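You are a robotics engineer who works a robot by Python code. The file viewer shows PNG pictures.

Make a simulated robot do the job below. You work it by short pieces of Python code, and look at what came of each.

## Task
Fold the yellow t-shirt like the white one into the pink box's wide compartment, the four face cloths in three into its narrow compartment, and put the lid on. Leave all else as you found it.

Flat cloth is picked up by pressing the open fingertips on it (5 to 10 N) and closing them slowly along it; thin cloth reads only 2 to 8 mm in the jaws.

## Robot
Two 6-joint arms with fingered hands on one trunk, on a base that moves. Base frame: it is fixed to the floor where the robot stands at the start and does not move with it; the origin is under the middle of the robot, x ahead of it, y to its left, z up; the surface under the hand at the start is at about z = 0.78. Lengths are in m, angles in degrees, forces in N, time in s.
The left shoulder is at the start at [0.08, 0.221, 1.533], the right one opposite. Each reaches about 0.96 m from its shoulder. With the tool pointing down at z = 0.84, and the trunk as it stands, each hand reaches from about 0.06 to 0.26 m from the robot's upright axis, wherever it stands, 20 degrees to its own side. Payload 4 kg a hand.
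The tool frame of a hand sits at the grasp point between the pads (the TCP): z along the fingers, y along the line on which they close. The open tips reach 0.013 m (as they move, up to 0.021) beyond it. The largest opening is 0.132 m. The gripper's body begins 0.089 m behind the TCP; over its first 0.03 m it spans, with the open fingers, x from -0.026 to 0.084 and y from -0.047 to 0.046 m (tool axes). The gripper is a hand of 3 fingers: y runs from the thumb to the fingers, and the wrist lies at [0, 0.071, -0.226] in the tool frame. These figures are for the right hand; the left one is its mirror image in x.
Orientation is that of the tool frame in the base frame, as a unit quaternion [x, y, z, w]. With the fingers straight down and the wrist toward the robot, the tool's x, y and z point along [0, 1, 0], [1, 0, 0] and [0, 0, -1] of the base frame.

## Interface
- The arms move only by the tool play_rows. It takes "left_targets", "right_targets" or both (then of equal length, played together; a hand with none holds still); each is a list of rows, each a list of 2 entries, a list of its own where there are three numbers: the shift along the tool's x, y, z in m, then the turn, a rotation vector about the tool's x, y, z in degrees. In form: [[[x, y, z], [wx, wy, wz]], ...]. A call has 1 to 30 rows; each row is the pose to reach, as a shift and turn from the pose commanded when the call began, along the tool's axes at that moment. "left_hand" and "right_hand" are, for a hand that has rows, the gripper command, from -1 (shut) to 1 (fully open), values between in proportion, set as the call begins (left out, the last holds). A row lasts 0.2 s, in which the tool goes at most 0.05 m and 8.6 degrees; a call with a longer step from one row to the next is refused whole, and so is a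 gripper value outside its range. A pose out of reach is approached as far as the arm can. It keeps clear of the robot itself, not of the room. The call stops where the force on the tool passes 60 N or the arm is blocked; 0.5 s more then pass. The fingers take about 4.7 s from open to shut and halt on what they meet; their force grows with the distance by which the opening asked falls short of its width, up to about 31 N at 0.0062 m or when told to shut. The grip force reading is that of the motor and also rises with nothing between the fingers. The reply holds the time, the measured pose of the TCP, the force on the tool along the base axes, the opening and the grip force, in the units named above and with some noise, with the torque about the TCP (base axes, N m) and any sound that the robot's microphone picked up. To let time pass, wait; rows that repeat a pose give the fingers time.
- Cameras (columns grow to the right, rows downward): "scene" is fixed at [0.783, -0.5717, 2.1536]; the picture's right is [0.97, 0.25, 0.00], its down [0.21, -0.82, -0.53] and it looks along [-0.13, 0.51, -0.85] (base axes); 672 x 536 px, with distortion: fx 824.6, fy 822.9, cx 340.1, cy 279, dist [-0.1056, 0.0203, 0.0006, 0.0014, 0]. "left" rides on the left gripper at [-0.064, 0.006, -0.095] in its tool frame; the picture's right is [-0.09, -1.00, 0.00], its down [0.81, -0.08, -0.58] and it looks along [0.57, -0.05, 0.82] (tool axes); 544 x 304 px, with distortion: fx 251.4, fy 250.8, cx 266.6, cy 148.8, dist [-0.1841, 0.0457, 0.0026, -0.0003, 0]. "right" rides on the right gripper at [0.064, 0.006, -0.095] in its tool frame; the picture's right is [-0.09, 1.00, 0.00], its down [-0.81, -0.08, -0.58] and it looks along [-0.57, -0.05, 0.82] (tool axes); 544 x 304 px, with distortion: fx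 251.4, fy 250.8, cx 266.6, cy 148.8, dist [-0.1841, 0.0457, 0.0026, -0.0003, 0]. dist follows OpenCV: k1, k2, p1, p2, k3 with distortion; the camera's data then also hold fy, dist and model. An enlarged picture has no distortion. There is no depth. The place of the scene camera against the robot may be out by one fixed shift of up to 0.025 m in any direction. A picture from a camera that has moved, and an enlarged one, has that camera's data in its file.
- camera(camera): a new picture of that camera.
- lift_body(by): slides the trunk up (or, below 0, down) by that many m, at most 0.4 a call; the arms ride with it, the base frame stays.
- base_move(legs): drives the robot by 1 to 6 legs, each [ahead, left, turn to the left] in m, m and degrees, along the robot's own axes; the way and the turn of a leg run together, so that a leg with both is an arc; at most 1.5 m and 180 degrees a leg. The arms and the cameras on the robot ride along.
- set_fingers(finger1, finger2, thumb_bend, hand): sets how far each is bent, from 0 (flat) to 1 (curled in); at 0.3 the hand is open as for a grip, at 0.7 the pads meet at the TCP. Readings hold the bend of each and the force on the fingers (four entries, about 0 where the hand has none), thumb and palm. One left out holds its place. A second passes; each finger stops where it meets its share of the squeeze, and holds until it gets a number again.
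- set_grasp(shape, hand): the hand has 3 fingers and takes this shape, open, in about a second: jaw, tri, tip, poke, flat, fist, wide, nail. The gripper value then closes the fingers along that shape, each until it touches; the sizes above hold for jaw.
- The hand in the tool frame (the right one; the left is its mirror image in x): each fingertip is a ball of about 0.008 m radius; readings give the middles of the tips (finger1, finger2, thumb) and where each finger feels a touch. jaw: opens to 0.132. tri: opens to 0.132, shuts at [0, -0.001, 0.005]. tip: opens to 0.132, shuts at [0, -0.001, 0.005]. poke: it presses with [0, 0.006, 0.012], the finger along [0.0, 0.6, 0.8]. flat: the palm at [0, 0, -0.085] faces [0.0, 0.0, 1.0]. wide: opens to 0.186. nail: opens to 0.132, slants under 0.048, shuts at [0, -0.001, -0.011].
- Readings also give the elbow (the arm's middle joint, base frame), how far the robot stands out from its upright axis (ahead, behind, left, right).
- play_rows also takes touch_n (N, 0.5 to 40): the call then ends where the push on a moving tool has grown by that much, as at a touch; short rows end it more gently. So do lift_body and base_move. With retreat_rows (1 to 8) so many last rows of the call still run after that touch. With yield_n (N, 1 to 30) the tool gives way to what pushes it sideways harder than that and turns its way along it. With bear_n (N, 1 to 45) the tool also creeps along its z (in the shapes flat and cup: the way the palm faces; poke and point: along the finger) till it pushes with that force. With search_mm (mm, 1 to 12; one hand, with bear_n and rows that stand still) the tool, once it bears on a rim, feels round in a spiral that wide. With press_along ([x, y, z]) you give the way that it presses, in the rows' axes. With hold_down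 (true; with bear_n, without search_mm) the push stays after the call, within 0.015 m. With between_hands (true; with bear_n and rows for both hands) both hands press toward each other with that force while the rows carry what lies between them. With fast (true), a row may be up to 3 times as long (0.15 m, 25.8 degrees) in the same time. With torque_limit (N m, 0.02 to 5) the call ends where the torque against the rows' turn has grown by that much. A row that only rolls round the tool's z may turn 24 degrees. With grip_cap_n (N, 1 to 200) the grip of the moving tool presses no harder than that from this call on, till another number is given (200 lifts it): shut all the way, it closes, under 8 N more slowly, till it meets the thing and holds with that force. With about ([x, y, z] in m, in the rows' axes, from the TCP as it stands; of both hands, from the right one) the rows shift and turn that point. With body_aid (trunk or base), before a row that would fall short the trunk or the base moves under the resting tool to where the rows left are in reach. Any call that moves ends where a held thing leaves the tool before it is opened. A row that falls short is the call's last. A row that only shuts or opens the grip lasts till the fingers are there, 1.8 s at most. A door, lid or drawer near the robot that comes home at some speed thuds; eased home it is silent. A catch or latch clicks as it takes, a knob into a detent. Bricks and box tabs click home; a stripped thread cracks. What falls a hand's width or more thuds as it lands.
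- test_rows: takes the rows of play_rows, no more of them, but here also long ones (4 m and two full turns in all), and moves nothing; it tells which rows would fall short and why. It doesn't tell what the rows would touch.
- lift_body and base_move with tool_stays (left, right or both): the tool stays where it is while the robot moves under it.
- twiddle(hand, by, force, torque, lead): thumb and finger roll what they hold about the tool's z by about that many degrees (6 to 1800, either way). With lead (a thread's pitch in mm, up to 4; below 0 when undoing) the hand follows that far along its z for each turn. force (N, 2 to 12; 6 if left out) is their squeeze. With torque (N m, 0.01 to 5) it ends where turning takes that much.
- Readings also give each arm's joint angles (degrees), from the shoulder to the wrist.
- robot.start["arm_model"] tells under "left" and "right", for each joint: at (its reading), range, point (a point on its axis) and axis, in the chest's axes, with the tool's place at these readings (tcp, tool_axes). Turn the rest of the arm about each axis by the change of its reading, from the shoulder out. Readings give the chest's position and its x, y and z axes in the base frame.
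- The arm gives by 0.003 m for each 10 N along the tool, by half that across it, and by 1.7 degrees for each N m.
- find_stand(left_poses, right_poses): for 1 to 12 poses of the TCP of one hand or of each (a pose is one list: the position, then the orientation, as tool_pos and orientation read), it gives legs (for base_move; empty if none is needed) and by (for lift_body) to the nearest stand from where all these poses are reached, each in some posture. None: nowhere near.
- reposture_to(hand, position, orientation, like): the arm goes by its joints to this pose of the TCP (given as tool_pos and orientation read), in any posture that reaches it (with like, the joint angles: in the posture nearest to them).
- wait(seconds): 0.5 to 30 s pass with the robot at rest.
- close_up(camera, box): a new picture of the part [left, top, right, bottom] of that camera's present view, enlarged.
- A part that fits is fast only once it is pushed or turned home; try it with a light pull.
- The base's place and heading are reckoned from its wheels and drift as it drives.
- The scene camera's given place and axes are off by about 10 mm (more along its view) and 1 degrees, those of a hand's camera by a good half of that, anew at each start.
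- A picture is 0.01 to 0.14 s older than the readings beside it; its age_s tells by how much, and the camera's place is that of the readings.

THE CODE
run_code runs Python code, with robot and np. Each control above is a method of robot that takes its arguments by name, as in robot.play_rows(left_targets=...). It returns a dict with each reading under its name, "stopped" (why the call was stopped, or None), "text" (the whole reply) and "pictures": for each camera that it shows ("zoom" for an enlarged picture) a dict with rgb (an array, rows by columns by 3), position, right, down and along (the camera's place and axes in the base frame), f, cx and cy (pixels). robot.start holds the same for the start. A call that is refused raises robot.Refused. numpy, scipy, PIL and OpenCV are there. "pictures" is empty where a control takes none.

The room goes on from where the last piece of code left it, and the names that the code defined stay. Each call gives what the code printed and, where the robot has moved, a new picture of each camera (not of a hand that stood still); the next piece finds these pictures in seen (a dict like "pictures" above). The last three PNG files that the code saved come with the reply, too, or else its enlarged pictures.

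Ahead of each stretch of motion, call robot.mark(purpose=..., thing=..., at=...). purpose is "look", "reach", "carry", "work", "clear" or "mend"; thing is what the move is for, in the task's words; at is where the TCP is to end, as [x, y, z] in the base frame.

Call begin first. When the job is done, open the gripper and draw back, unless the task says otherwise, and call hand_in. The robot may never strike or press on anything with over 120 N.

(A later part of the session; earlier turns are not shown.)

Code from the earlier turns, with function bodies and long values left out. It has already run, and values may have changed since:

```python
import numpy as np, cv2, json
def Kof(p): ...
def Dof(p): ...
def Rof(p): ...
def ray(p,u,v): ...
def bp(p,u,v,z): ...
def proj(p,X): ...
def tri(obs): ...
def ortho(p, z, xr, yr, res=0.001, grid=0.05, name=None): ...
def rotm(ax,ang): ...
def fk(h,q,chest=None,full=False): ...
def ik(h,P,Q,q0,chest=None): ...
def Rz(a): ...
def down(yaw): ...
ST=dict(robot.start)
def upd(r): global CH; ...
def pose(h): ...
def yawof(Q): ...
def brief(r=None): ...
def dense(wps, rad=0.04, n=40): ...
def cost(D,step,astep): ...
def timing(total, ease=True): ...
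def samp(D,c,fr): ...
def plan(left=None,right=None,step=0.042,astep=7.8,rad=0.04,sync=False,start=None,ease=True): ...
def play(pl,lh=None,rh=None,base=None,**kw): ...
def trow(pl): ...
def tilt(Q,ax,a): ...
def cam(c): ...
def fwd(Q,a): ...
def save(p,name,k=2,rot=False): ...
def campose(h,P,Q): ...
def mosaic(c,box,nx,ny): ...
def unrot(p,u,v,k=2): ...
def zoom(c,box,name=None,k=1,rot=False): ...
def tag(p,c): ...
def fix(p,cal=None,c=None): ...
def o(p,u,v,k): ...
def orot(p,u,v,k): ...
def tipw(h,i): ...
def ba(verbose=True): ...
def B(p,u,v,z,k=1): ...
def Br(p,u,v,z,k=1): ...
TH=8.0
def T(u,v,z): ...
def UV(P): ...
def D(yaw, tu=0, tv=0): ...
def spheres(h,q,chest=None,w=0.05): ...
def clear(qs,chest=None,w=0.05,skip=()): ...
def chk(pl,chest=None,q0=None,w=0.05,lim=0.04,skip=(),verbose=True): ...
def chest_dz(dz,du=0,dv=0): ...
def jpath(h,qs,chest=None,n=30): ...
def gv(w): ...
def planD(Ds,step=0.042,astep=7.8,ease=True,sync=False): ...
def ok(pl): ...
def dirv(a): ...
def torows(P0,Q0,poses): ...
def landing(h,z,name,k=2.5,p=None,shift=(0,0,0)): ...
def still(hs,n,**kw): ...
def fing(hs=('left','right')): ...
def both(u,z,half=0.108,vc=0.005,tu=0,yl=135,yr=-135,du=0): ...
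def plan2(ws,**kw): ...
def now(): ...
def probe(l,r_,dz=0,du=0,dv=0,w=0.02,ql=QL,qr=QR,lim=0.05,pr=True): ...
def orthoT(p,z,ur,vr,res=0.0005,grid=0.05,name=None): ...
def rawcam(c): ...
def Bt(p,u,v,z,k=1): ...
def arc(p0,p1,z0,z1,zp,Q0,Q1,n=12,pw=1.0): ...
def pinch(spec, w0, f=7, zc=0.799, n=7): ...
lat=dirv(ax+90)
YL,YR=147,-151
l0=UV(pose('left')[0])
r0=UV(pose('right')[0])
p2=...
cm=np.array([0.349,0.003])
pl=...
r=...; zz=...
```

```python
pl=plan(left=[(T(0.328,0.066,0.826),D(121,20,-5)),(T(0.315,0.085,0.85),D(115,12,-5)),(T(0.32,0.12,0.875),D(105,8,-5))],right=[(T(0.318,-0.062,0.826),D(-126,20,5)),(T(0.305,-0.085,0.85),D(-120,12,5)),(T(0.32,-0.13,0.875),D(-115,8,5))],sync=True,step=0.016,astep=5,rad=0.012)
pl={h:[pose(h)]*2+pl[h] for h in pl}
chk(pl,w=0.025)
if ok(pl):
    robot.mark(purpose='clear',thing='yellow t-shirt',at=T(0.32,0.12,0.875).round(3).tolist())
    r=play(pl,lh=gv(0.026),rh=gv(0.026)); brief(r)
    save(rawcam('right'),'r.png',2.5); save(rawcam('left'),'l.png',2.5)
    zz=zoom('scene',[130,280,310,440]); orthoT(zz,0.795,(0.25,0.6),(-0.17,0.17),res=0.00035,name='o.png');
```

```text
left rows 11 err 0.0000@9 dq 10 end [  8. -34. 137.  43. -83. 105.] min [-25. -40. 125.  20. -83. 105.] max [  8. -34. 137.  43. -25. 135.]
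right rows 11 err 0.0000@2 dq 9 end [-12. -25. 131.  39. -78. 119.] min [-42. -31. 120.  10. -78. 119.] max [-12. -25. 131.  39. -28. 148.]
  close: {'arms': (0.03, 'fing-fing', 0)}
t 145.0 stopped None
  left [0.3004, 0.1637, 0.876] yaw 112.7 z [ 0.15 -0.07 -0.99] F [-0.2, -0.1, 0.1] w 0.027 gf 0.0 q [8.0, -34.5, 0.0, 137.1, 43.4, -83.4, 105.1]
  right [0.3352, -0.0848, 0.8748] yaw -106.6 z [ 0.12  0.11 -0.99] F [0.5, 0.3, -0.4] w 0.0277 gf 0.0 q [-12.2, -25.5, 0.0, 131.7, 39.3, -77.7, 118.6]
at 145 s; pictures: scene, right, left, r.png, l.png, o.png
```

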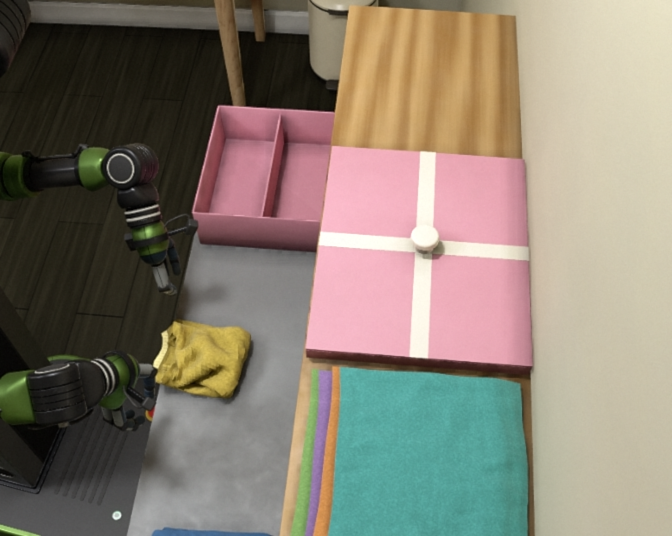

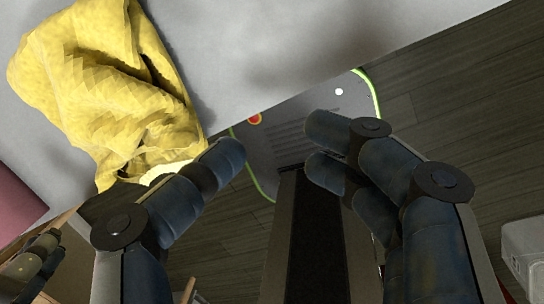

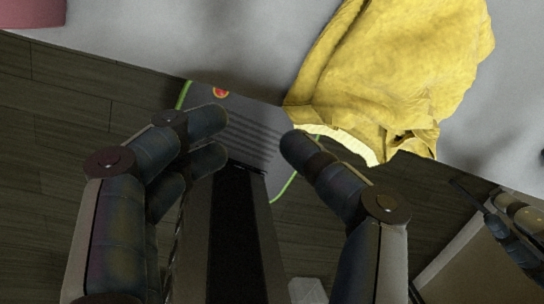

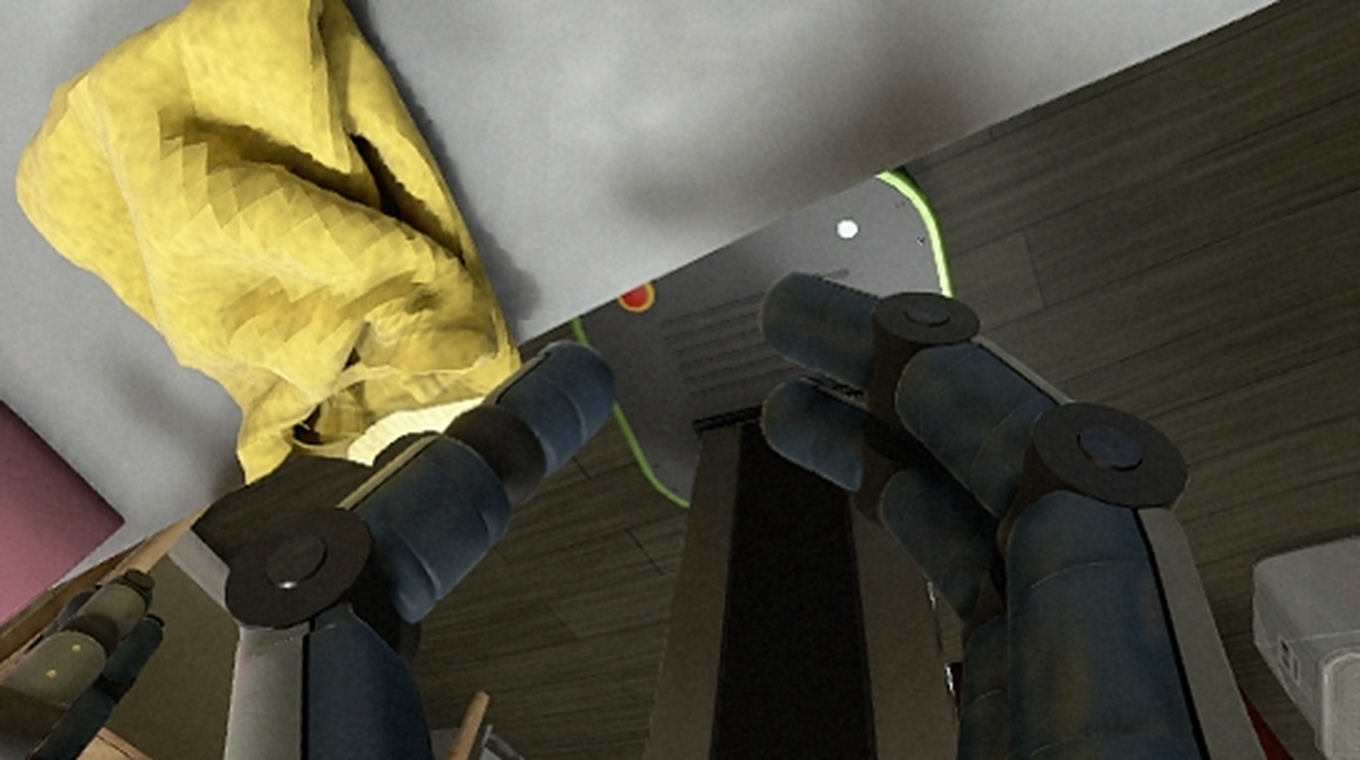

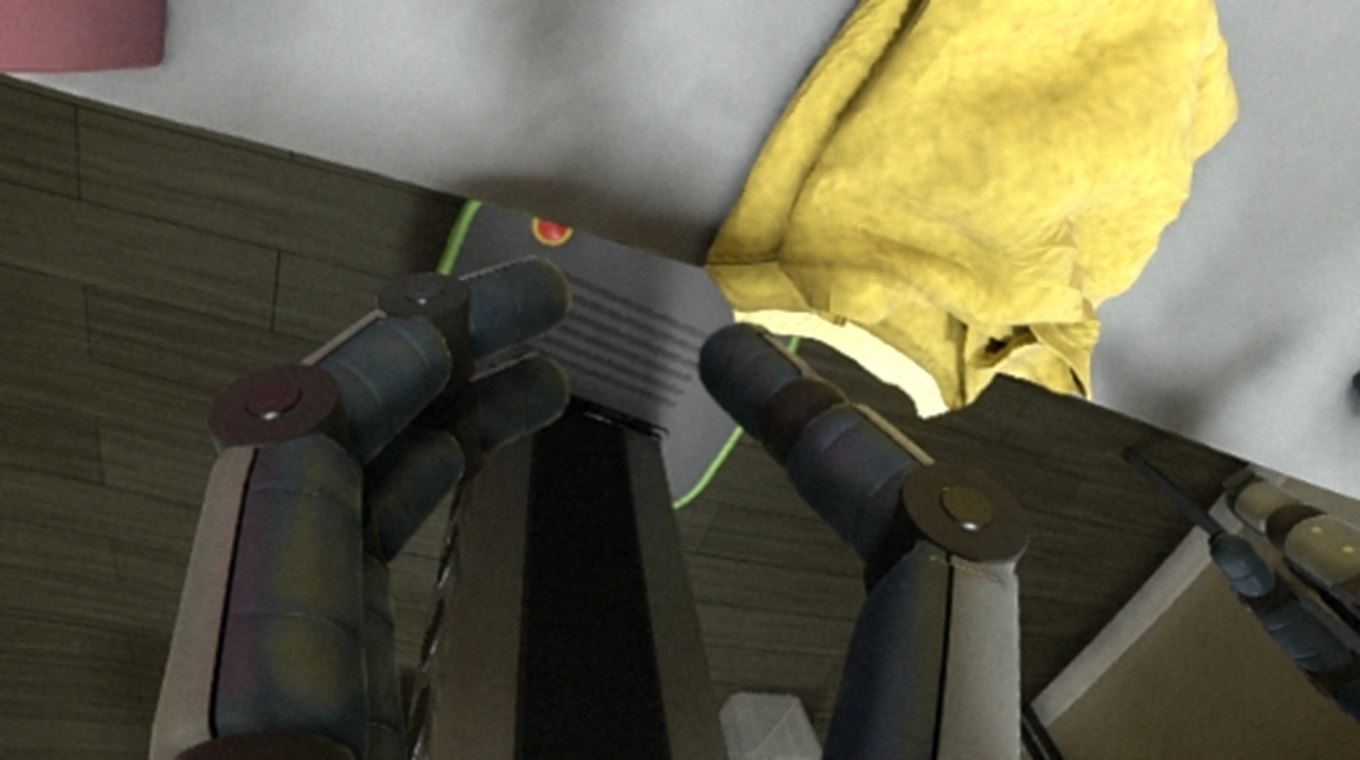

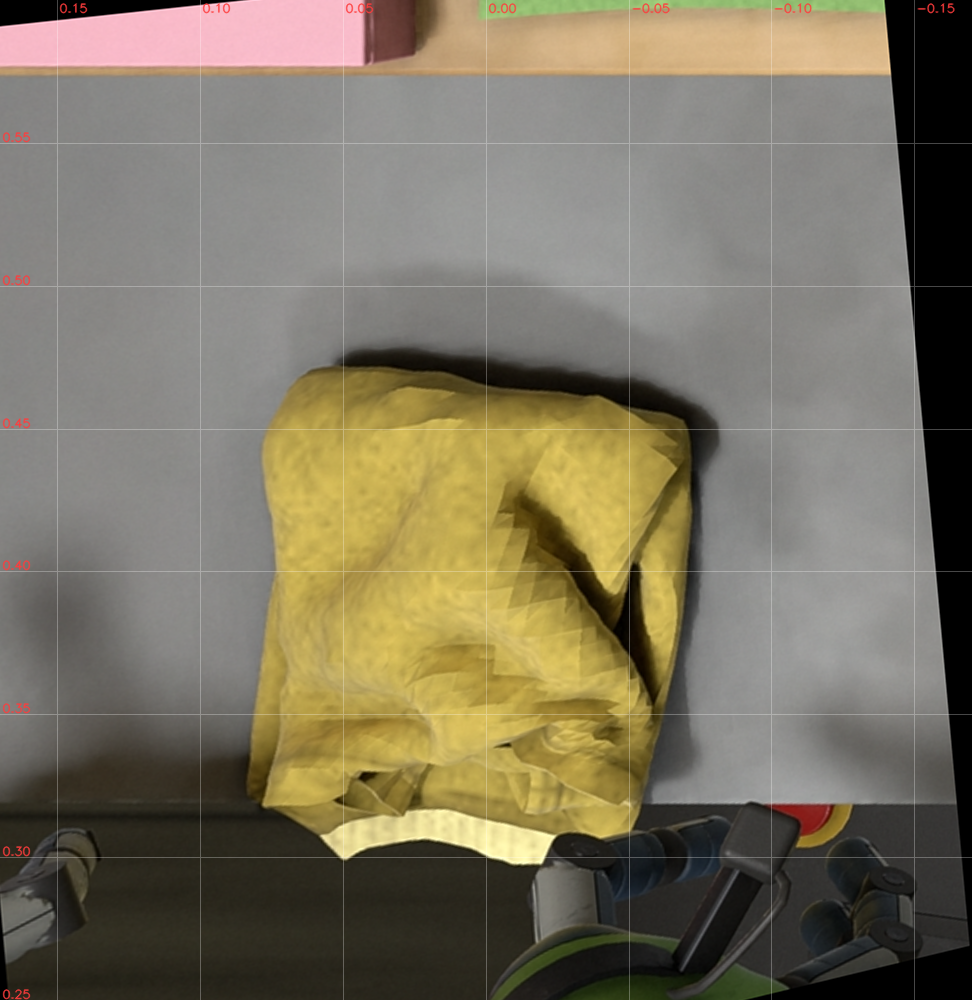

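```python
Q0L=[0,0,0,90,0,-90,0]; Q1L=[0,0,0,90,-30,-90,-80]
for dz in(-0.15,-0.05,0.03):
    print('dz',dz)
    for tu,u in((25,0.33),(45,0.31)): probe((T(u,0.012,0.785),D(-4,tu)),None,dz=dz,ql=Q0L,w=0.04)
    probe((T(0.36,0.05,0.95),D(-30,20)),None,dz=dz,ql=Q0L,w=0.004)
    probe((T(0.5,0.3,1.04),D(-90,10)),None,dz=dz,ql=Q1L,w=0.004)
    probe((T(0.56,0.52,1.03),D(-90,10)),None,dz=dz,ql=Q1L,w=0.004)
    probe((T(0.565,0.52,0.91),D(-90,5)),None,dz=dz,ql=Q1L,w=0.004)
    probe((T(0.565,0.41,0.825),D(-90,0,25)),None,dz=dz,ql=Q1L,w=0.004)
```

```text
dz -0.15
 l[ -38.  -16.  113.   10. -109.   45.] e0.000 {}
 l[-57. -25. 116.  -6. -91.  62.] e0.000 {}
 l[ -30.  -26.  136.   -7. -115.    7.] e0.118 {}
 l[  12.    9.  130.  -45. -115. -119.] e0.014 {}
 l[  38.   25.  105.  -30.  -99. -130.] e0.000 {'l:shelf': (0.032, 'hand')}
 l[  37.   21.   91.  -32.  -86. -122.] e0.000 {'l:shelf': (0.012, 'wrist'), 'l:bL': (0.032, 'tip')}
 l[ 13.  12.  80. -65. -86. -94.] e0.000 {'l:bD': (0.033, 'cam')}
dz -0.05
 l[-39. -14.  95.   9. -93.  43.] e0.000 {}
 l[-57. -21.  96.  -6. -75.  64.] e0.000 {}
 l[ -31.  -20.  120.   -6. -115.   10.] e0.063 {}
 l[  11.    1.  122.  -41. -105. -107.] e0.000 {}
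 l[  38.   18.   97.  -29.  -86. -122.] e0.000 {'l:shelf': (0.032, 'hand')}
 l[  37.   19.   77.  -34.  -73. -113.] e0.000 {'l:shelf': (0.012, 'wrist'), 'l:bL': (0.032, 'tip')}
 l[ 13.  16.  57. -67. -78. -77.] e0.000 {'l:bD': (0.033, 'cam')}
dz 0.03
 l[-39.  -9.  76.   9. -80.  40.] e0.000 {}
 l[-57. -15.  77.  -6. -62.  65.] e0.000 {}
 l[ -32.  -14.  107.   -5. -115.   12.] e0.016 {}
 l[ 11.  -3. 112. -39. -95. -98.] e0.000 {}
 l[  38.   15.   88.  -30.  -75. -116.] e0.000 {'l:shelf': (0.032, 'hand')}
 l[  37.   21.   60.  -37.  -61. -104.] e0.000 {'l:shelf': (0.012, 'wrist'), 'l:bL': (0.032, 'tip')}
 l[ 14.  33.  12. -75. -69. -49.] e0.005 {'l:bD': (0.034, 'cam')}
at 145 s; pictures: none, as the robot has not moved
```

```python
def byfing(u,v,z,Q,w): return (T(u,v,z)-Q@np.array([0,w/2+0.0085,0.005]),Q)
dz=0.10; ch=chest_dz(dz)
g=byfing(0.358,0.012,0.845,D(-5,25),0.045)
qg,e=ik('left',*g,Q0L,ch); qm,e2=ik('left',T(0.335,0.09,0.92),D(50,28),[0,-20,0,120,30,-100,70],ch); print(qg,e,qm,e2)
Dl=jpath('left',[ST['left_joint angles'],qm,qg],ch); Dl[-1]=g
pl=planD({'left':Dl}); chk(pl,chest=ch,w=0.045)
robot.mark(purpose='reach',thing='yellow t-shirt',at=g[0].round(3).tolist())
r=upd(robot.lift_body(by=dz))
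Dl=jpath('left',[ST['left_joint angles'],qm,qg]); Dl[0]=pose('left'); Dl[-1]=g; pl=planD({'left':Dl})
if ok(pl):
    r=play(pl,lh=gv(0.045)); brief(r)
    landing('left',0.80,'l.png'); save(rawcam('right'),'r.png',2.5)
    print([UV(tipw('left',i)) for i in range(3)])
```

```text
[ -38.6632  -16.1092    0.      105.3528    8.7597 -101.8325   43.256 ] 2.9361268168317078e-09 [-13.5768 -32.7579   0.     127.8469  27.5384 -84.4166  63.9541] 7.472877370912551e-15
left rows 17 err 0.0000@14 dq 5 end [ -39.  -16.  105.    9. -102.   43.] min [ -39.  -34.  105.    9. -102.   43.] max [  7. -16. 137.  42. -83. 102.]
  close: {}
t 151.4 stopped None
  left [0.3219, 0.061, 0.8368] yaw 2.4 z [ 0.42  0.06 -0.91] F [-0.4, 0.7, 0.9] w 0.0447 gf 0.1 q [-39.0, -16.5, 0.0, 106.0, 8.7, -101.9, 43.8]
  right [0.3354, -0.0845, 0.975] yaw -106.6 z [ 0.12  0.11 -0.99] F [0.9, 0.4, -0.7] w 0.0277 gf 0.0 q [-12.3, -25.5, 0.0, 131.9, 39.2, -77.7, 118.9]
[array([0.3554, 0.0015, 0.8442]), array([0.3569, 0.0249, 0.8455]), array([0.3007, 0.0183, 0.8203])]
at 151 s; pictures: scene, right, left, l.png, r.png
```

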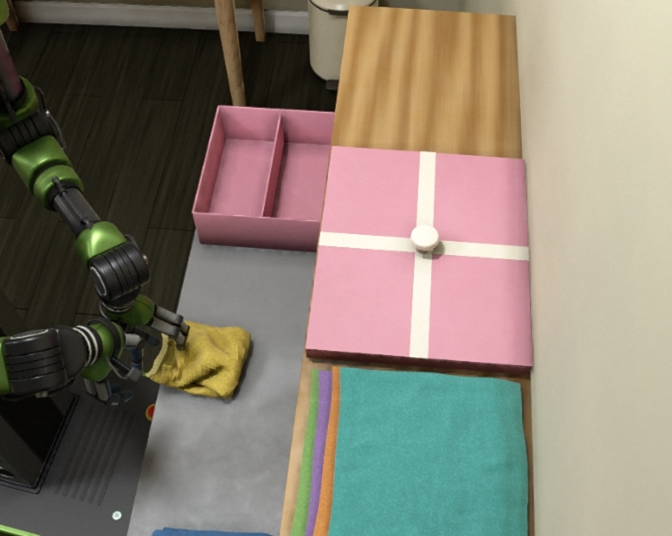

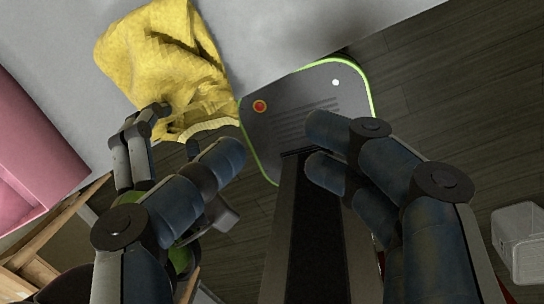

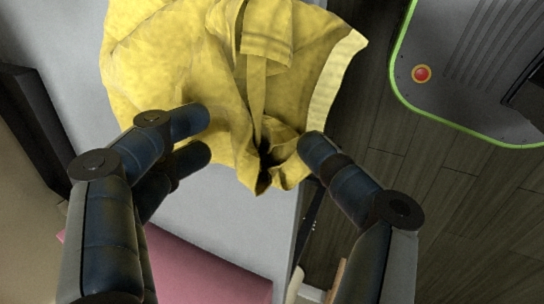

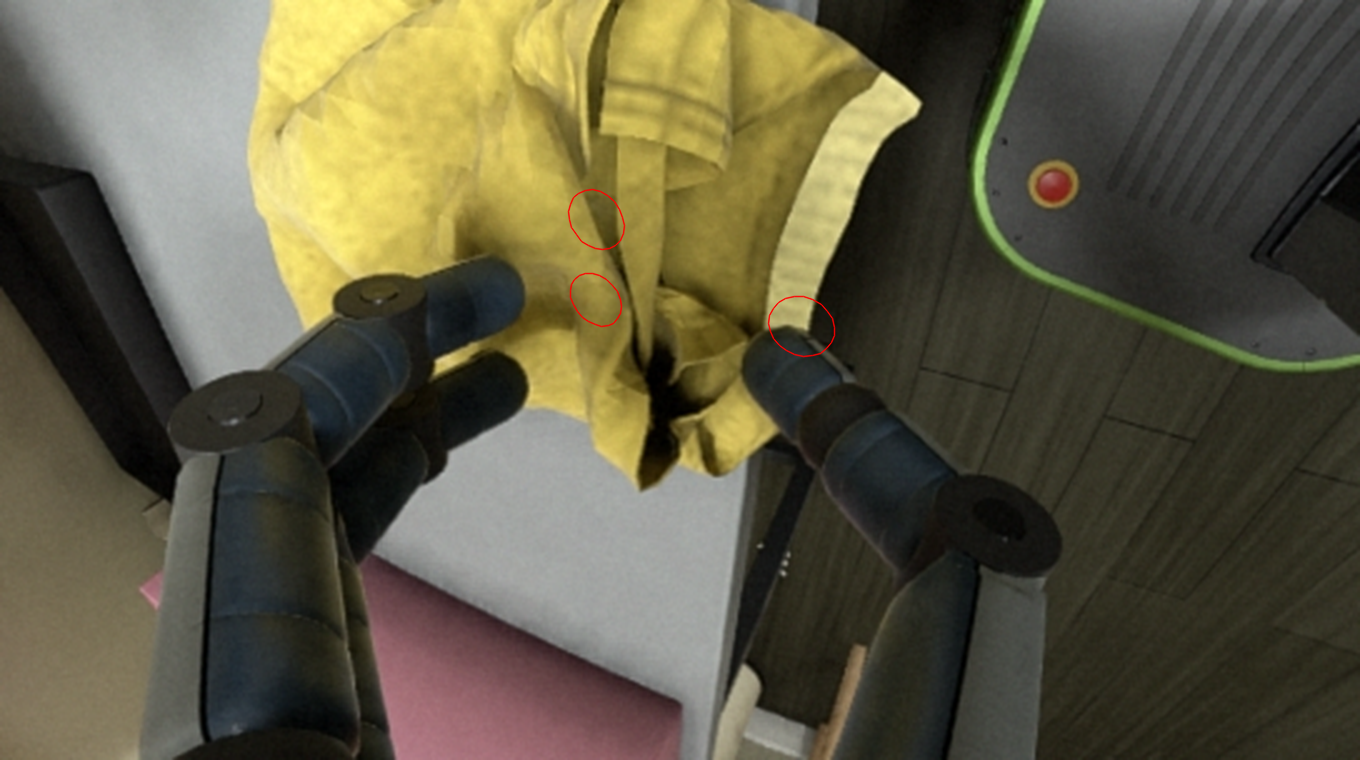

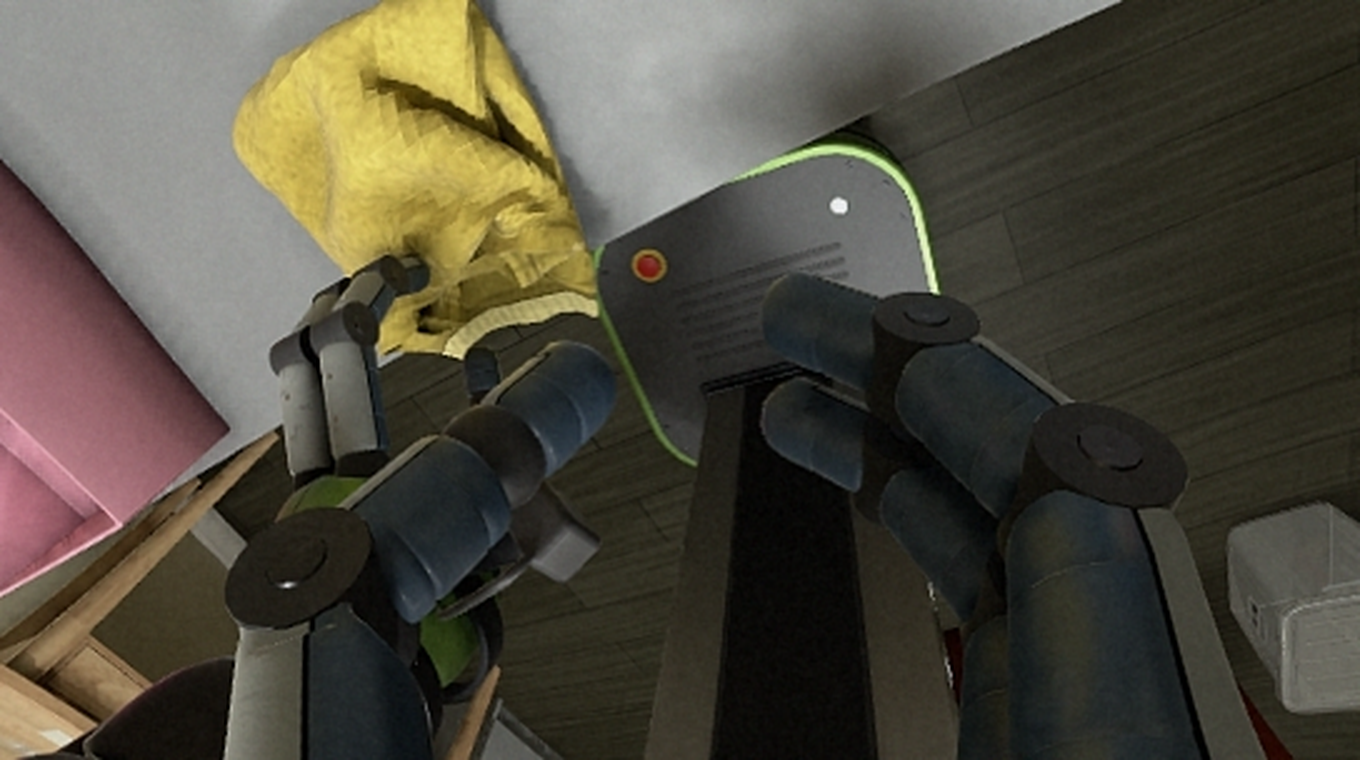

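```python
pl_=rawcam('left'); ze=zoom('left',[240,150,360,290],'z1.png',2)
print(Bt(pl_,815,15,0.78,2.5),Bt(pl_,748,480,0.78,2.5),Bt(pl_,715,720,0.78,2.5),'collar',Bt(pl_,808,320,0.783,2.5))
robot.mark(purpose='reach',thing='yellow t-shirt',at=T(0.31,0.014,0.79).round(3).tolist())
pl=plan(left=[byfing(0.366,0.011,0.835,D(-5,25),0.066),byfing(0.366,0.011,0.802,D(-5,25),0.066)],step=0.009,rad=0.005)
r=play(pl,lh=gv(0.066)); brief(r)
def vert(h): return (pose(h)[1].T@np.array([0,0,-1.])).round(4).tolist()
r=still(['left'],4,bear_n=5,press_along=vert('left')); brief(r); print([UV(tipw('left',i)) for i in range(3)])
save(rawcam('left'),'l.png',2.5)
```

```text
[ 0.3102 -0.0483  0.78  ] [0.3137 0.0932 0.78  ] [0.313  0.2765 0.78  ] collar [0.3022 0.026  0.783 ]
t 153.1 stopped None
  left [0.3221, 0.0597, 0.79] yaw 2.4 z [ 0.42  0.06 -0.91] F [-0.5, 0.4, 2.2] w 0.066 gf 0.0 q [-39.3, -15.1, 0.0, 96.9, 8.5, -94.2, 42.8]
  right [0.3354, -0.0845, 0.975] yaw -106.6 z [ 0.12  0.11 -0.99] F [0.9, 0.4, -0.9] w 0.0277 gf 0.1 q [-12.3, -25.5, 0.0, 131.9, 39.1, -77.7, 118.9]
t 154.2 stopped None
  left [0.3218, 0.0603, 0.7878] yaw 2.5 z [ 0.42  0.06 -0.9 ] F [-0.2, 0.6, 2.0] w 0.066 gf 0.1 q [-39.2, -15.1, 0.0, 96.5, 8.5, -93.8, 42.7]
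  right [0.3354, -0.0845, 0.975] yaw -106.6 z [ 0.12  0.11 -0.99] F [0.7, 0.4, -0.6] w 0.0277 gf 0.0 q [-12.3, -25.5, 0.0, 131.9, 39.1, -77.7, 118.9]
[array([0.3649, 0.0001, 0.8003]), array([0.3667, 0.0218, 0.8018]), array([0.2918, 0.0185, 0.7659])]
at 154 s; pictures: scene, left, z1.png, l.png
```

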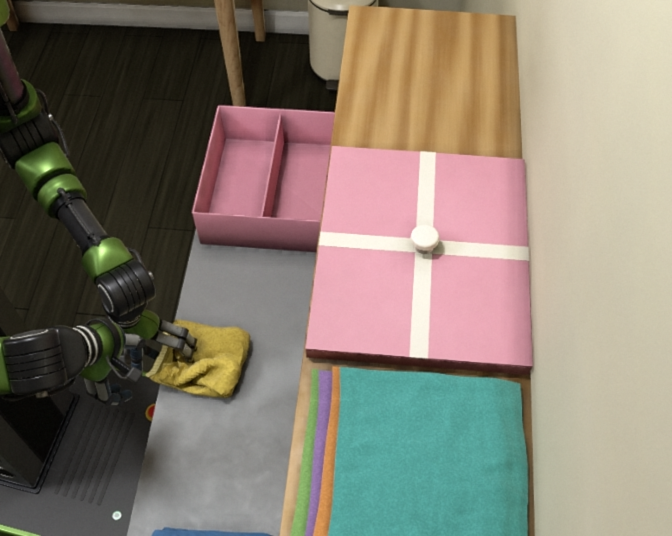

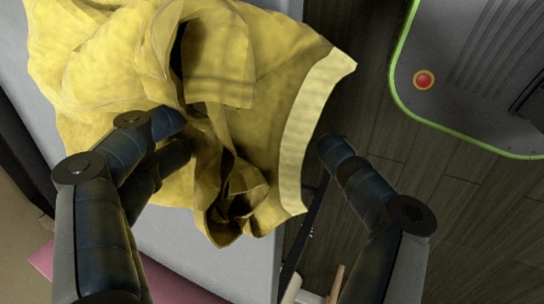

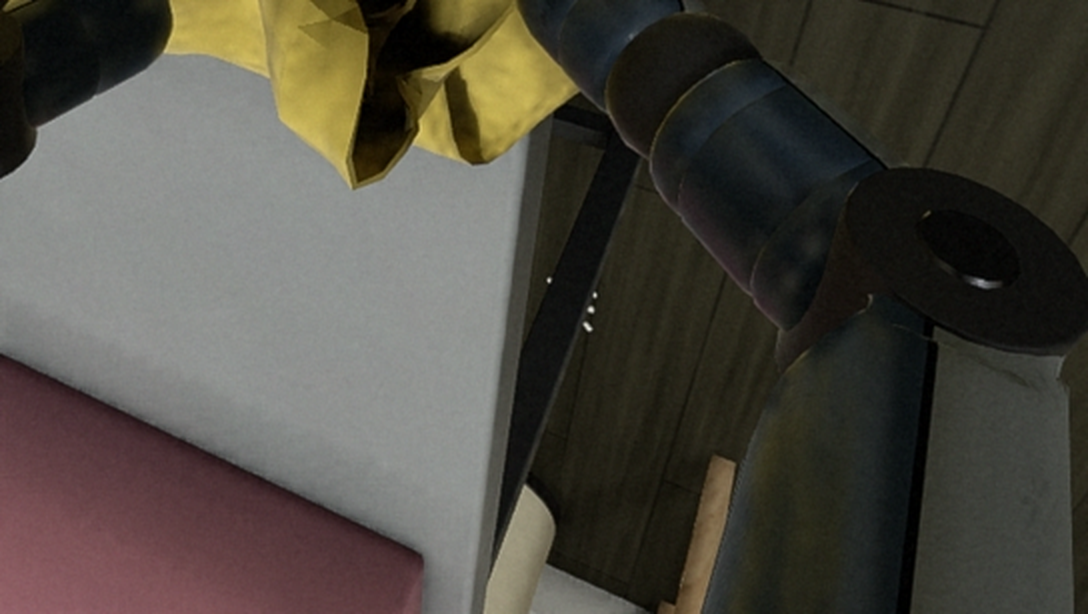

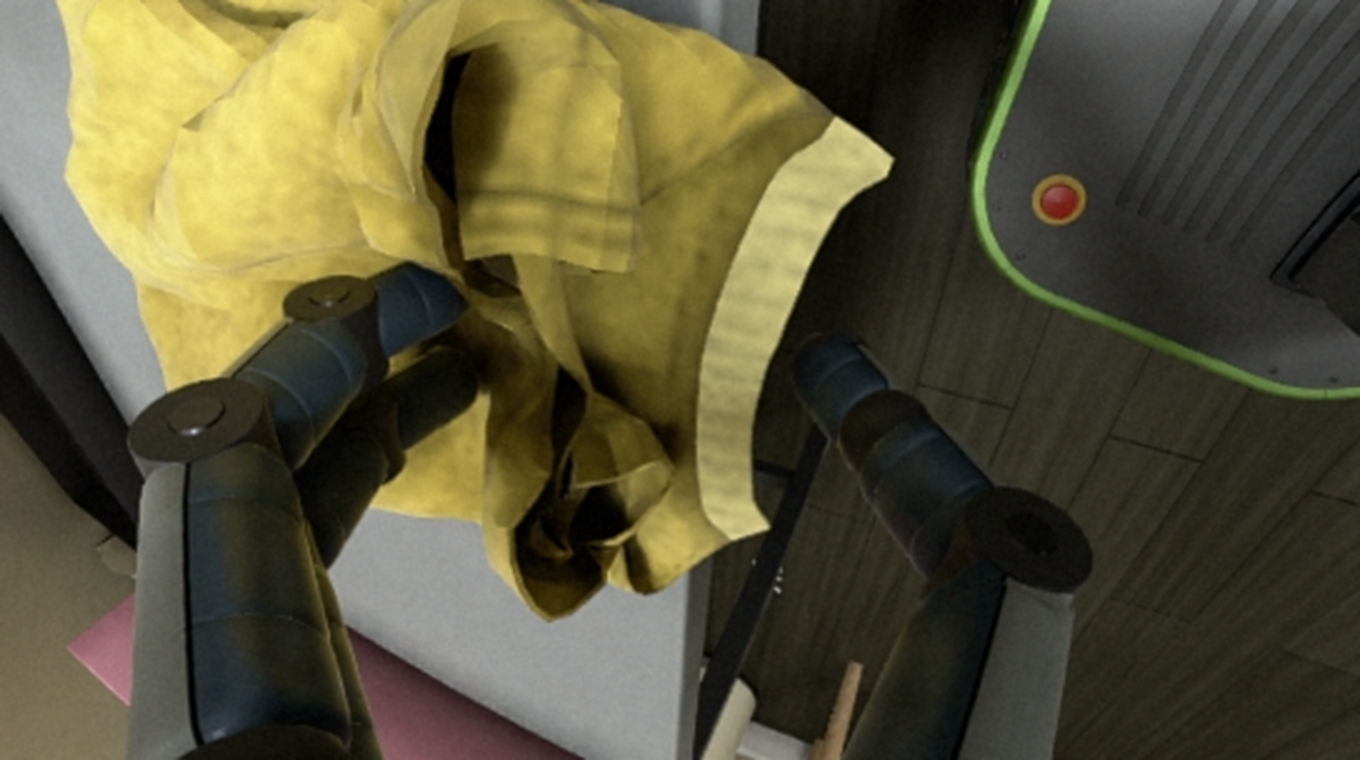

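```python
def slide_close(u,z,tu,w):
    w0=ST['left_gripper_width']; n=max(3,int(np.ceil((w0-w)/0.0056)))
    f0=UV((tipw('left',0)+tipw('left',1))/2); t0=np.degrees(np.arccos(-pose('left')[1][2,2]))
    ps=[byfing(f0[0]+(u-f0[0])*a,0.012,f0[2]+(z-f0[2])*a,D(-5,t0+(tu-t0)*a),w0+(w-w0)*a) for a in np.linspace(0,1,n+1)[1:]]
    r=play({'left':ps},lh=gv(w)); brief(r); print([UV(tipw('left',i)) for i in range(3)]); return r
r=slide_close(0.344,0.798,31,0.035)
save(rawcam('left'),'l.png',2.5); zz=zoom('scene',[130,280,310,440]); orthoT(zz,0.795,(0.22,0.55),(-0.17,0.17),res=0.00035,name='o.png');
```

```text
t 156.2 stopped None
  left [0.3137, 0.0576, 0.7924] yaw 2.4 z [ 0.51  0.07 -0.86] F [-0.5, 2.2, 10.9] w 0.0172 gf 1.0 q [-44.2, -18.1, 0.0, 98.9, 5.5, -88.6, 47.5]
  right [0.3349, -0.0844, 0.9751] yaw -106.6 z [ 0.12  0.11 -0.99] F [0.9, -0.4, -0.6] w 0.0277 gf 0.1 q [-12.3, -25.5, 0.0, 131.8, 39.2, -77.7, 118.9]
[array([ 0.3318, -0.0003,  0.7959]), array([0.3353, 0.0238, 0.7976]), array([0.3122, 0.0142, 0.7895])]
at 156 s; pictures: scene, left, l.png, o.png
```

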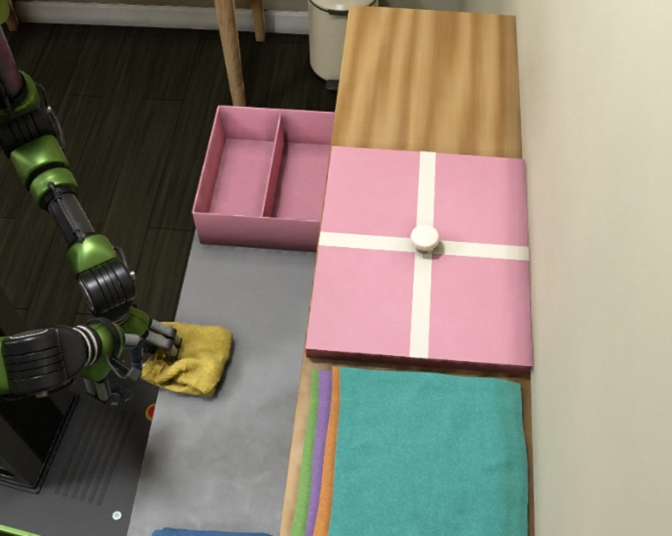

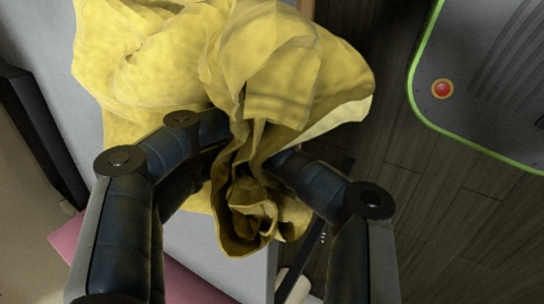

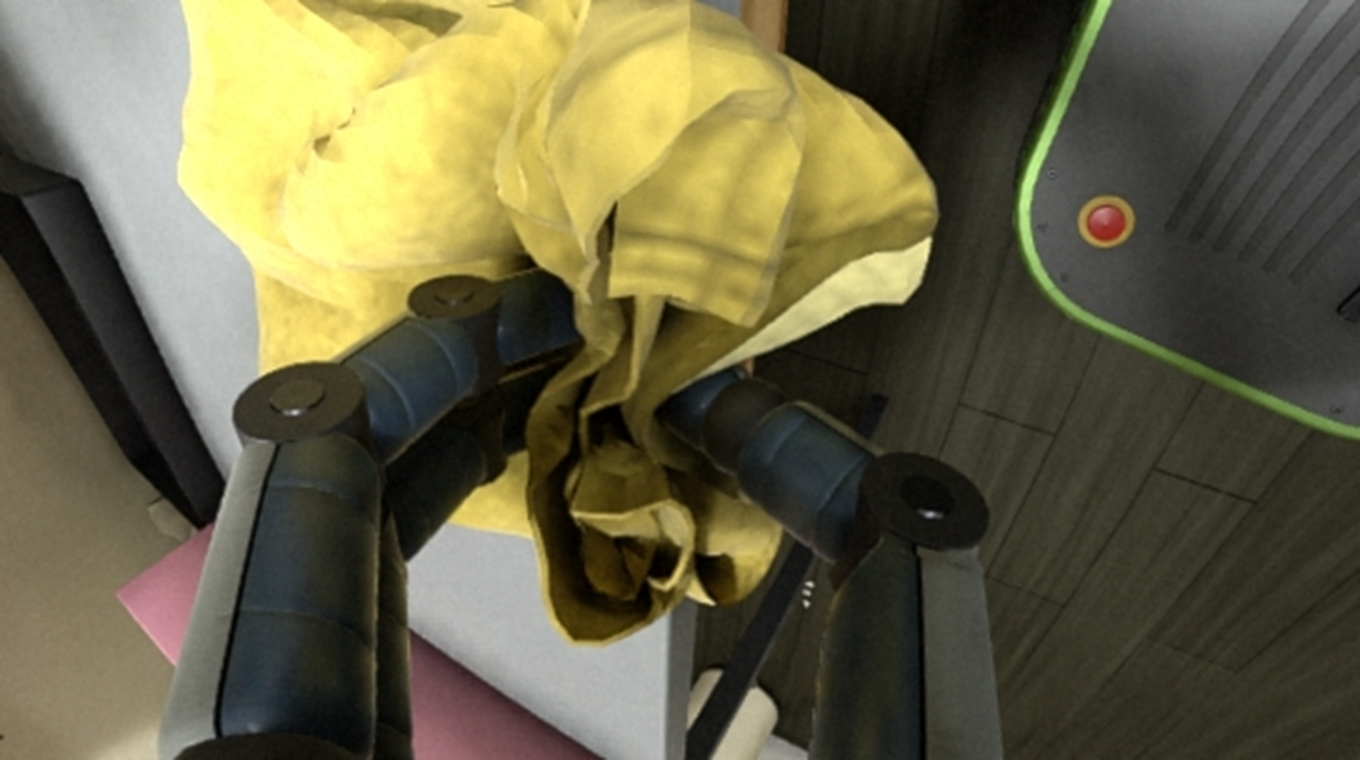

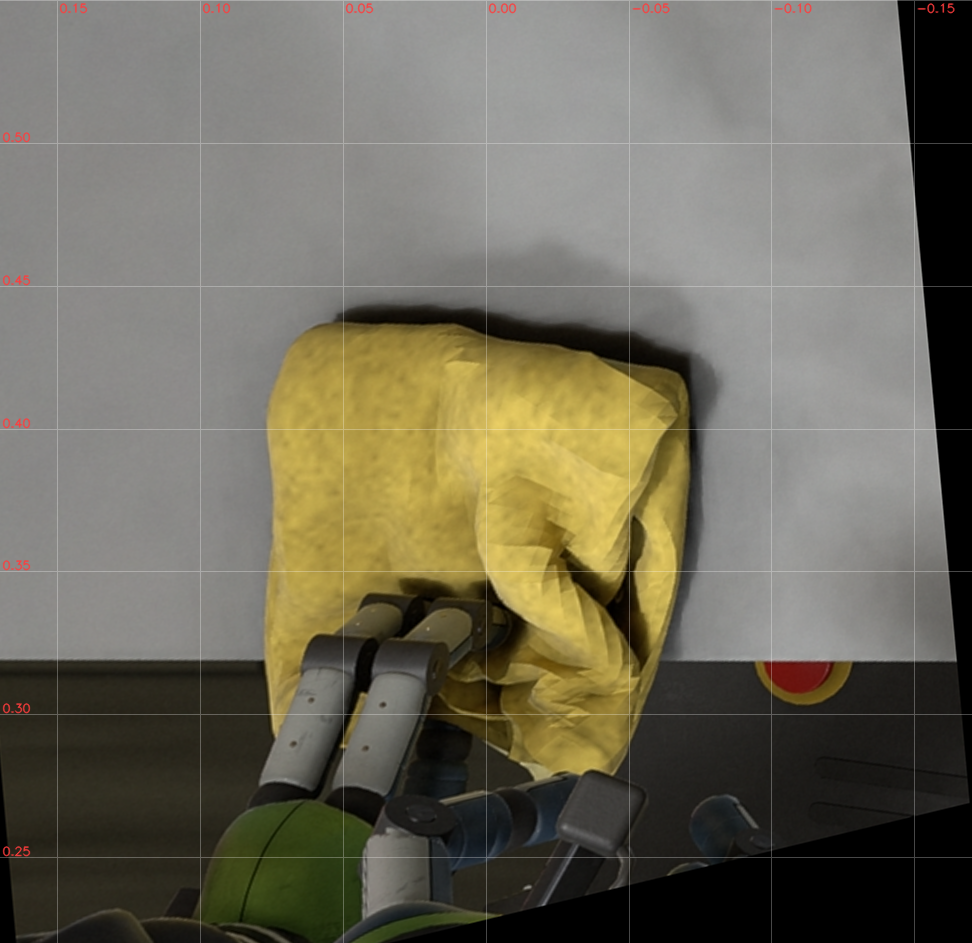

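```python
fing(['left']); print(ST['left_bend'])
zoom('left',[200,80,380,230],'l.png',2.5); p=rawcam('right'); uv=proj(fix(p),pose('left')[0])[0]; print(uv); zoom('right',[uv[0]-70,uv[1]-50,uv[0]+80,uv[1]+40],'r.png',2.5);
```

```text
left tips [[-0.0125, 0.0142, 0.0038], [0.0118, 0.016, 0.004], [0.0002, -0.0071, -0.0008]] ff [0.1, 0.0, 0.1, 0.0, 7.5, 0.0]
[0.66, 0.66, 0.67]
[195.2084 120.8781]
at 156 s; pictures: l.png, r.png
```

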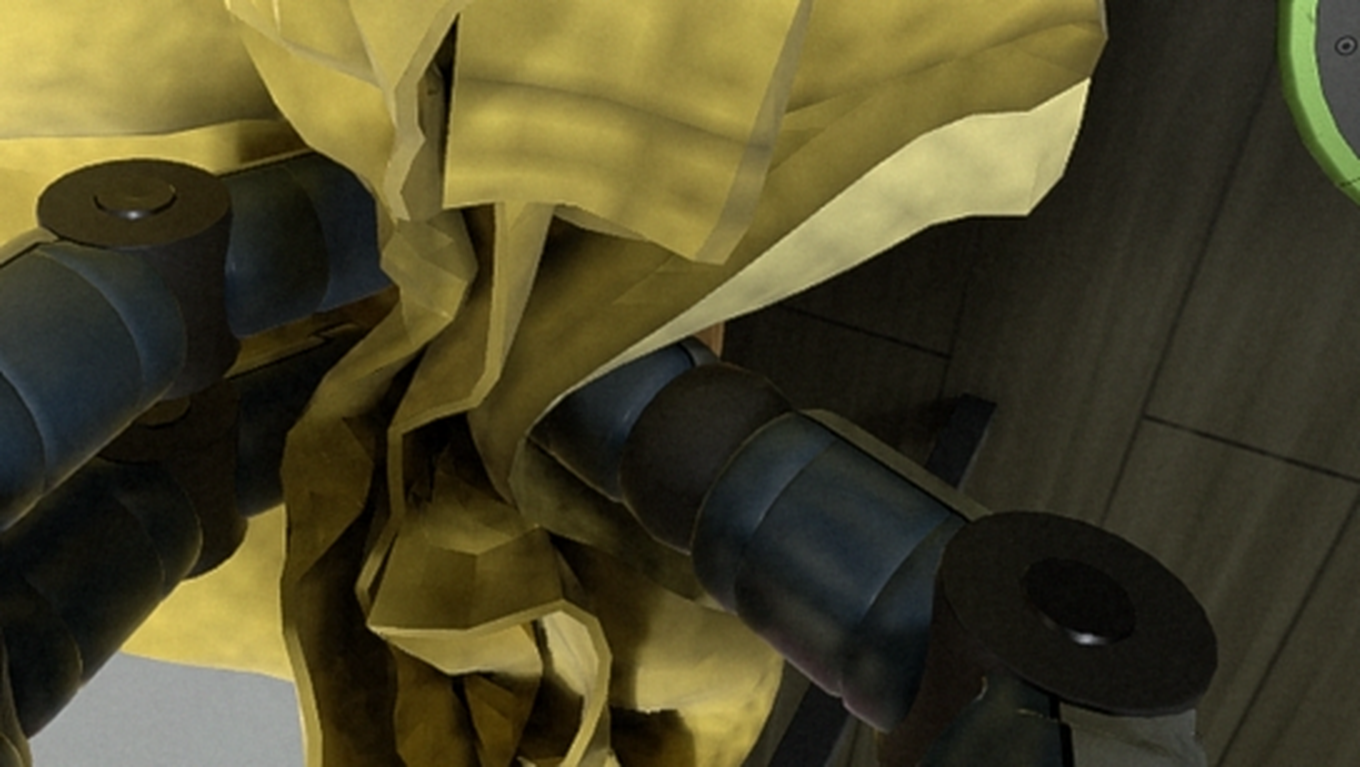

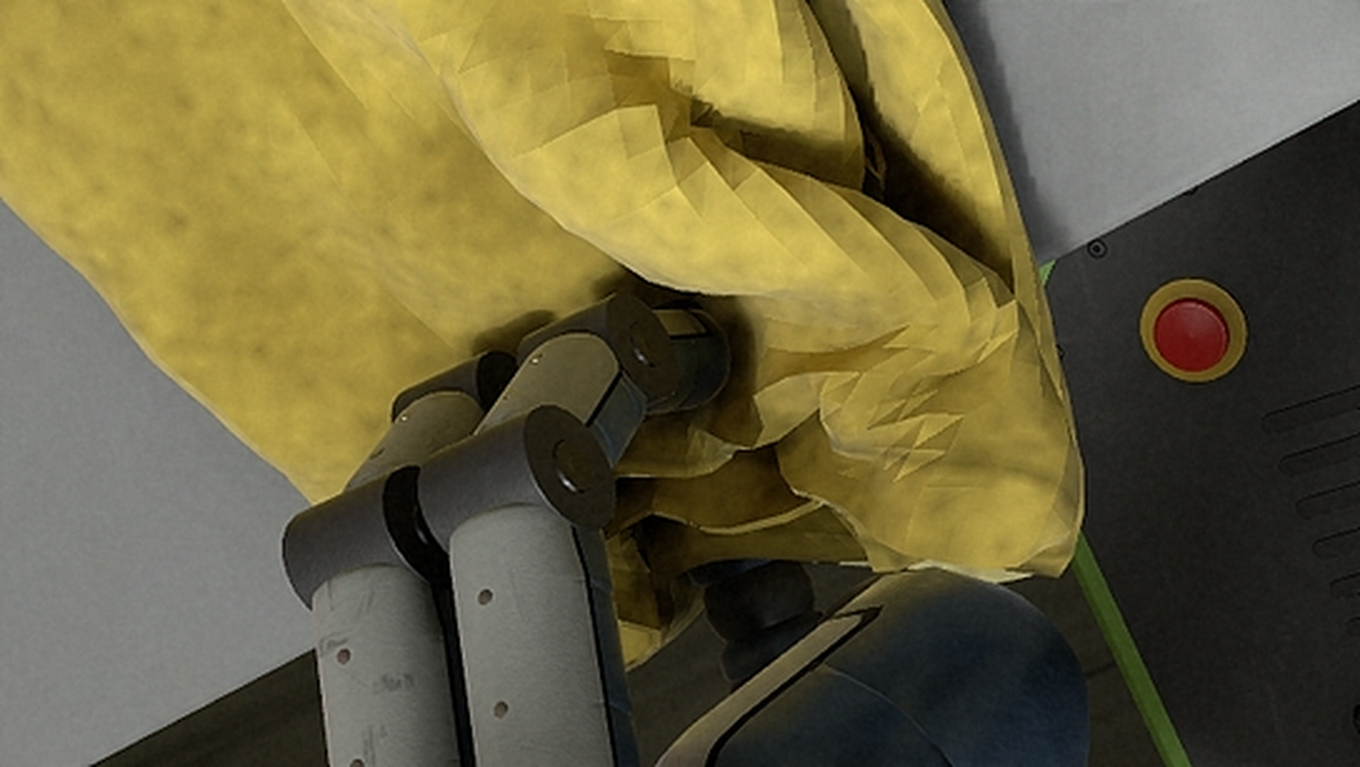

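```python
P,Q=pose('left')
r=play({'left':[(P+Rz(TH)@np.array([-0.001,0,0.0015])*a,Q) for a in(0.5,1,1,1)]},lh=-1); brief(r); fing(['left'])
pl=plan(left=[(T(0.335,0.016,0.85),D(-10,34)),(T(0.37,0.03,0.93),D(-35,36)),(T(0.42,0.08,0.985),D(-75,20))],step=0.028,astep=7); chk(pl,w=0.008)
if ok(pl) and ST['left_gripper_width']>0.001:
    robot.mark(purpose='carry',thing='yellow t-shirt',at=T(0.565,0.41,0.825).round(3).tolist())
    r=play(pl); brief(r)
    save(rawcam('left'),'l.png',2.5); zz=zoom('scene',[130,200,330,400],'z1.png',2)
```

```text
t 157.4 stopped None
  left [0.3139, 0.0575, 0.7933] yaw 2.3 z [ 0.51  0.06 -0.86] F [1.8, 0.1, 8.9] w 0.0116 gf 30.6 q [-44.3, -18.2, 0.0, 99.1, 5.4, -88.6, 47.6]
  right [0.3352, -0.0846, 0.9751] yaw -106.6 z [ 0.12  0.11 -0.99] F [0.6, -0.6, -0.8] w 0.0277 gf 0.1 q [-12.3, -25.5, 0.0, 131.9, 39.1, -77.7, 118.9]
   left tips [[-0.0117, 0.0105, 0.003], [0.0119, 0.0112, 0.0041], [-0.0005, -0.0024, -0.0007]] ff [0.1, 0.1, 0.0, 0.1, 0.0, 0.0]
left rows 14 err 0.0387@11 dq 11 end [ -27.  -12.  121.  -40. -115.  -51.] min [ -44.  -19.  101.  -40. -115.  -51.] max [-27. -12. 121.   4. -91.  47.]
  close: {}
left hand would fall short: row 7, 8, 9, 10, 11, 12, 13, 14 (row 7: joint 5 at its end (1 is at the shoulder); short by 0.011 m and 3.0 degrees; the last pose is in reach with the trunk moved by 0.1 m; with body_aid the robot looks for a place from which the rows are in reach)
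left fingertips at the last pose, as now bent (base frame): [[0.399, 0.123, 0.976], [0.421, 0.131, 0.983], [0.403, 0.14, 0.983]]
at 157 s; pictures: scene, left
```

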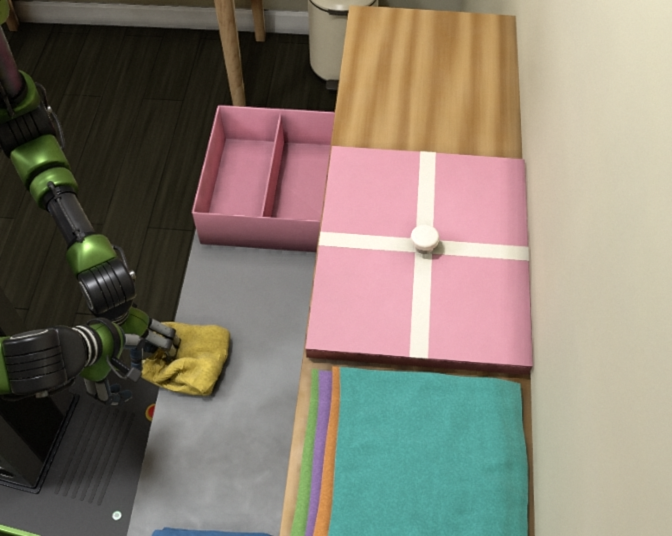

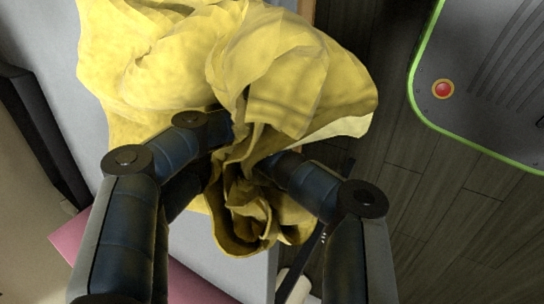

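```python
dz=0.10; ch=chest_dz(dz); st={'left':(pose('left')[0]+[0,0,dz],pose('left')[1])}
wp=[(T(0.37,0.03,0.955),D(-45,28)),(T(0.45,0.13,1.02),D(-88,10))]
pl=plan(left=wp,step=0.028,astep=7,start=st); q=chk(pl,chest=ch,w=0.008)
p2=plan(left=[(T(0.52,0.28,1.04),D(-90,8)),(T(0.56,0.50,1.03),D(-90,8))],step=0.028,start={'left':pl['left'][-1]}); chk(p2,chest=ch,q0=q,w=0.008)
robot.mark(purpose='carry',thing='yellow t-shirt',at=T(0.565,0.41,0.825).round(3).tolist())
r=upd(robot.lift_body(by=dz)); brief(r)
pl=plan(left=wp,step=0.028,astep=7)
if ok(pl) and ST['left_gripper_width']>0.002:
    r=play(pl); brief(r)
    save(rawcam('left'),'l.png',2.5); zz=zoom('scene',[130,200,330,400],'z1.png',2)
```

```text
left rows 14 err 0.0009@8 dq 12 end [ -18.   -6.  109.  -42. -110.  -71.] min [ -44.  -17.   99.  -42. -115.  -71.] max [-18.  -6. 109.   4. -91.  44.]
  close: {'arms': (0.027, 'wrist-fing', 5)}
left rows 16 err 0.0000@13 dq 4 end [  36.   15.   85.  -32.  -75. -114.] min [ -16.   -6.   85.  -42. -109. -114.] max [ 36.  15. 109. -32. -75. -73.]
  close: {'l:shelf': (0.027, 'hand', 15)}
t 159.1 stopped None
  left [0.3132, 0.058, 0.8899] yaw 2.3 z [ 0.51  0.07 -0.86] F [-0.4, 0.5, 0.8] w 0.0094 gf 30.7 q [-44.3, -18.1, 0.0, 98.3, 5.4, -88.2, 47.5]
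  right [0.3348, -0.0849, 1.0739] yaw -106.6 z [ 0.12  0.11 -0.99] F [1.1, -0.4, 0.0] w 0.0277 gf 0.1 q [-12.3, -25.5, 0.0, 131.6, 39.2, -77.6, 118.7]
t 162.5 stopped None
  left [0.4275, 0.191, 1.0211] yaw -80.2 z [ 0.17  0.03 -0.98] F [0.0, -0.1, -0.1] w 0.0092 gf 31.1 q [-18.3, -6.6, 0.0, 109.2, -42.0, -110.1, -70.6]
  right [0.3357, -0.0848, 1.0745] yaw -106.6 z [ 0.12  0.11 -0.99] F [1.1, 0.1, -0.1] w 0.0277 gf 0.0 q [-12.2, -25.6, 0.0, 131.8, 39.2, -77.7, 118.7]
at 163 s; pictures: scene, right, left, l.png, z1.png
```

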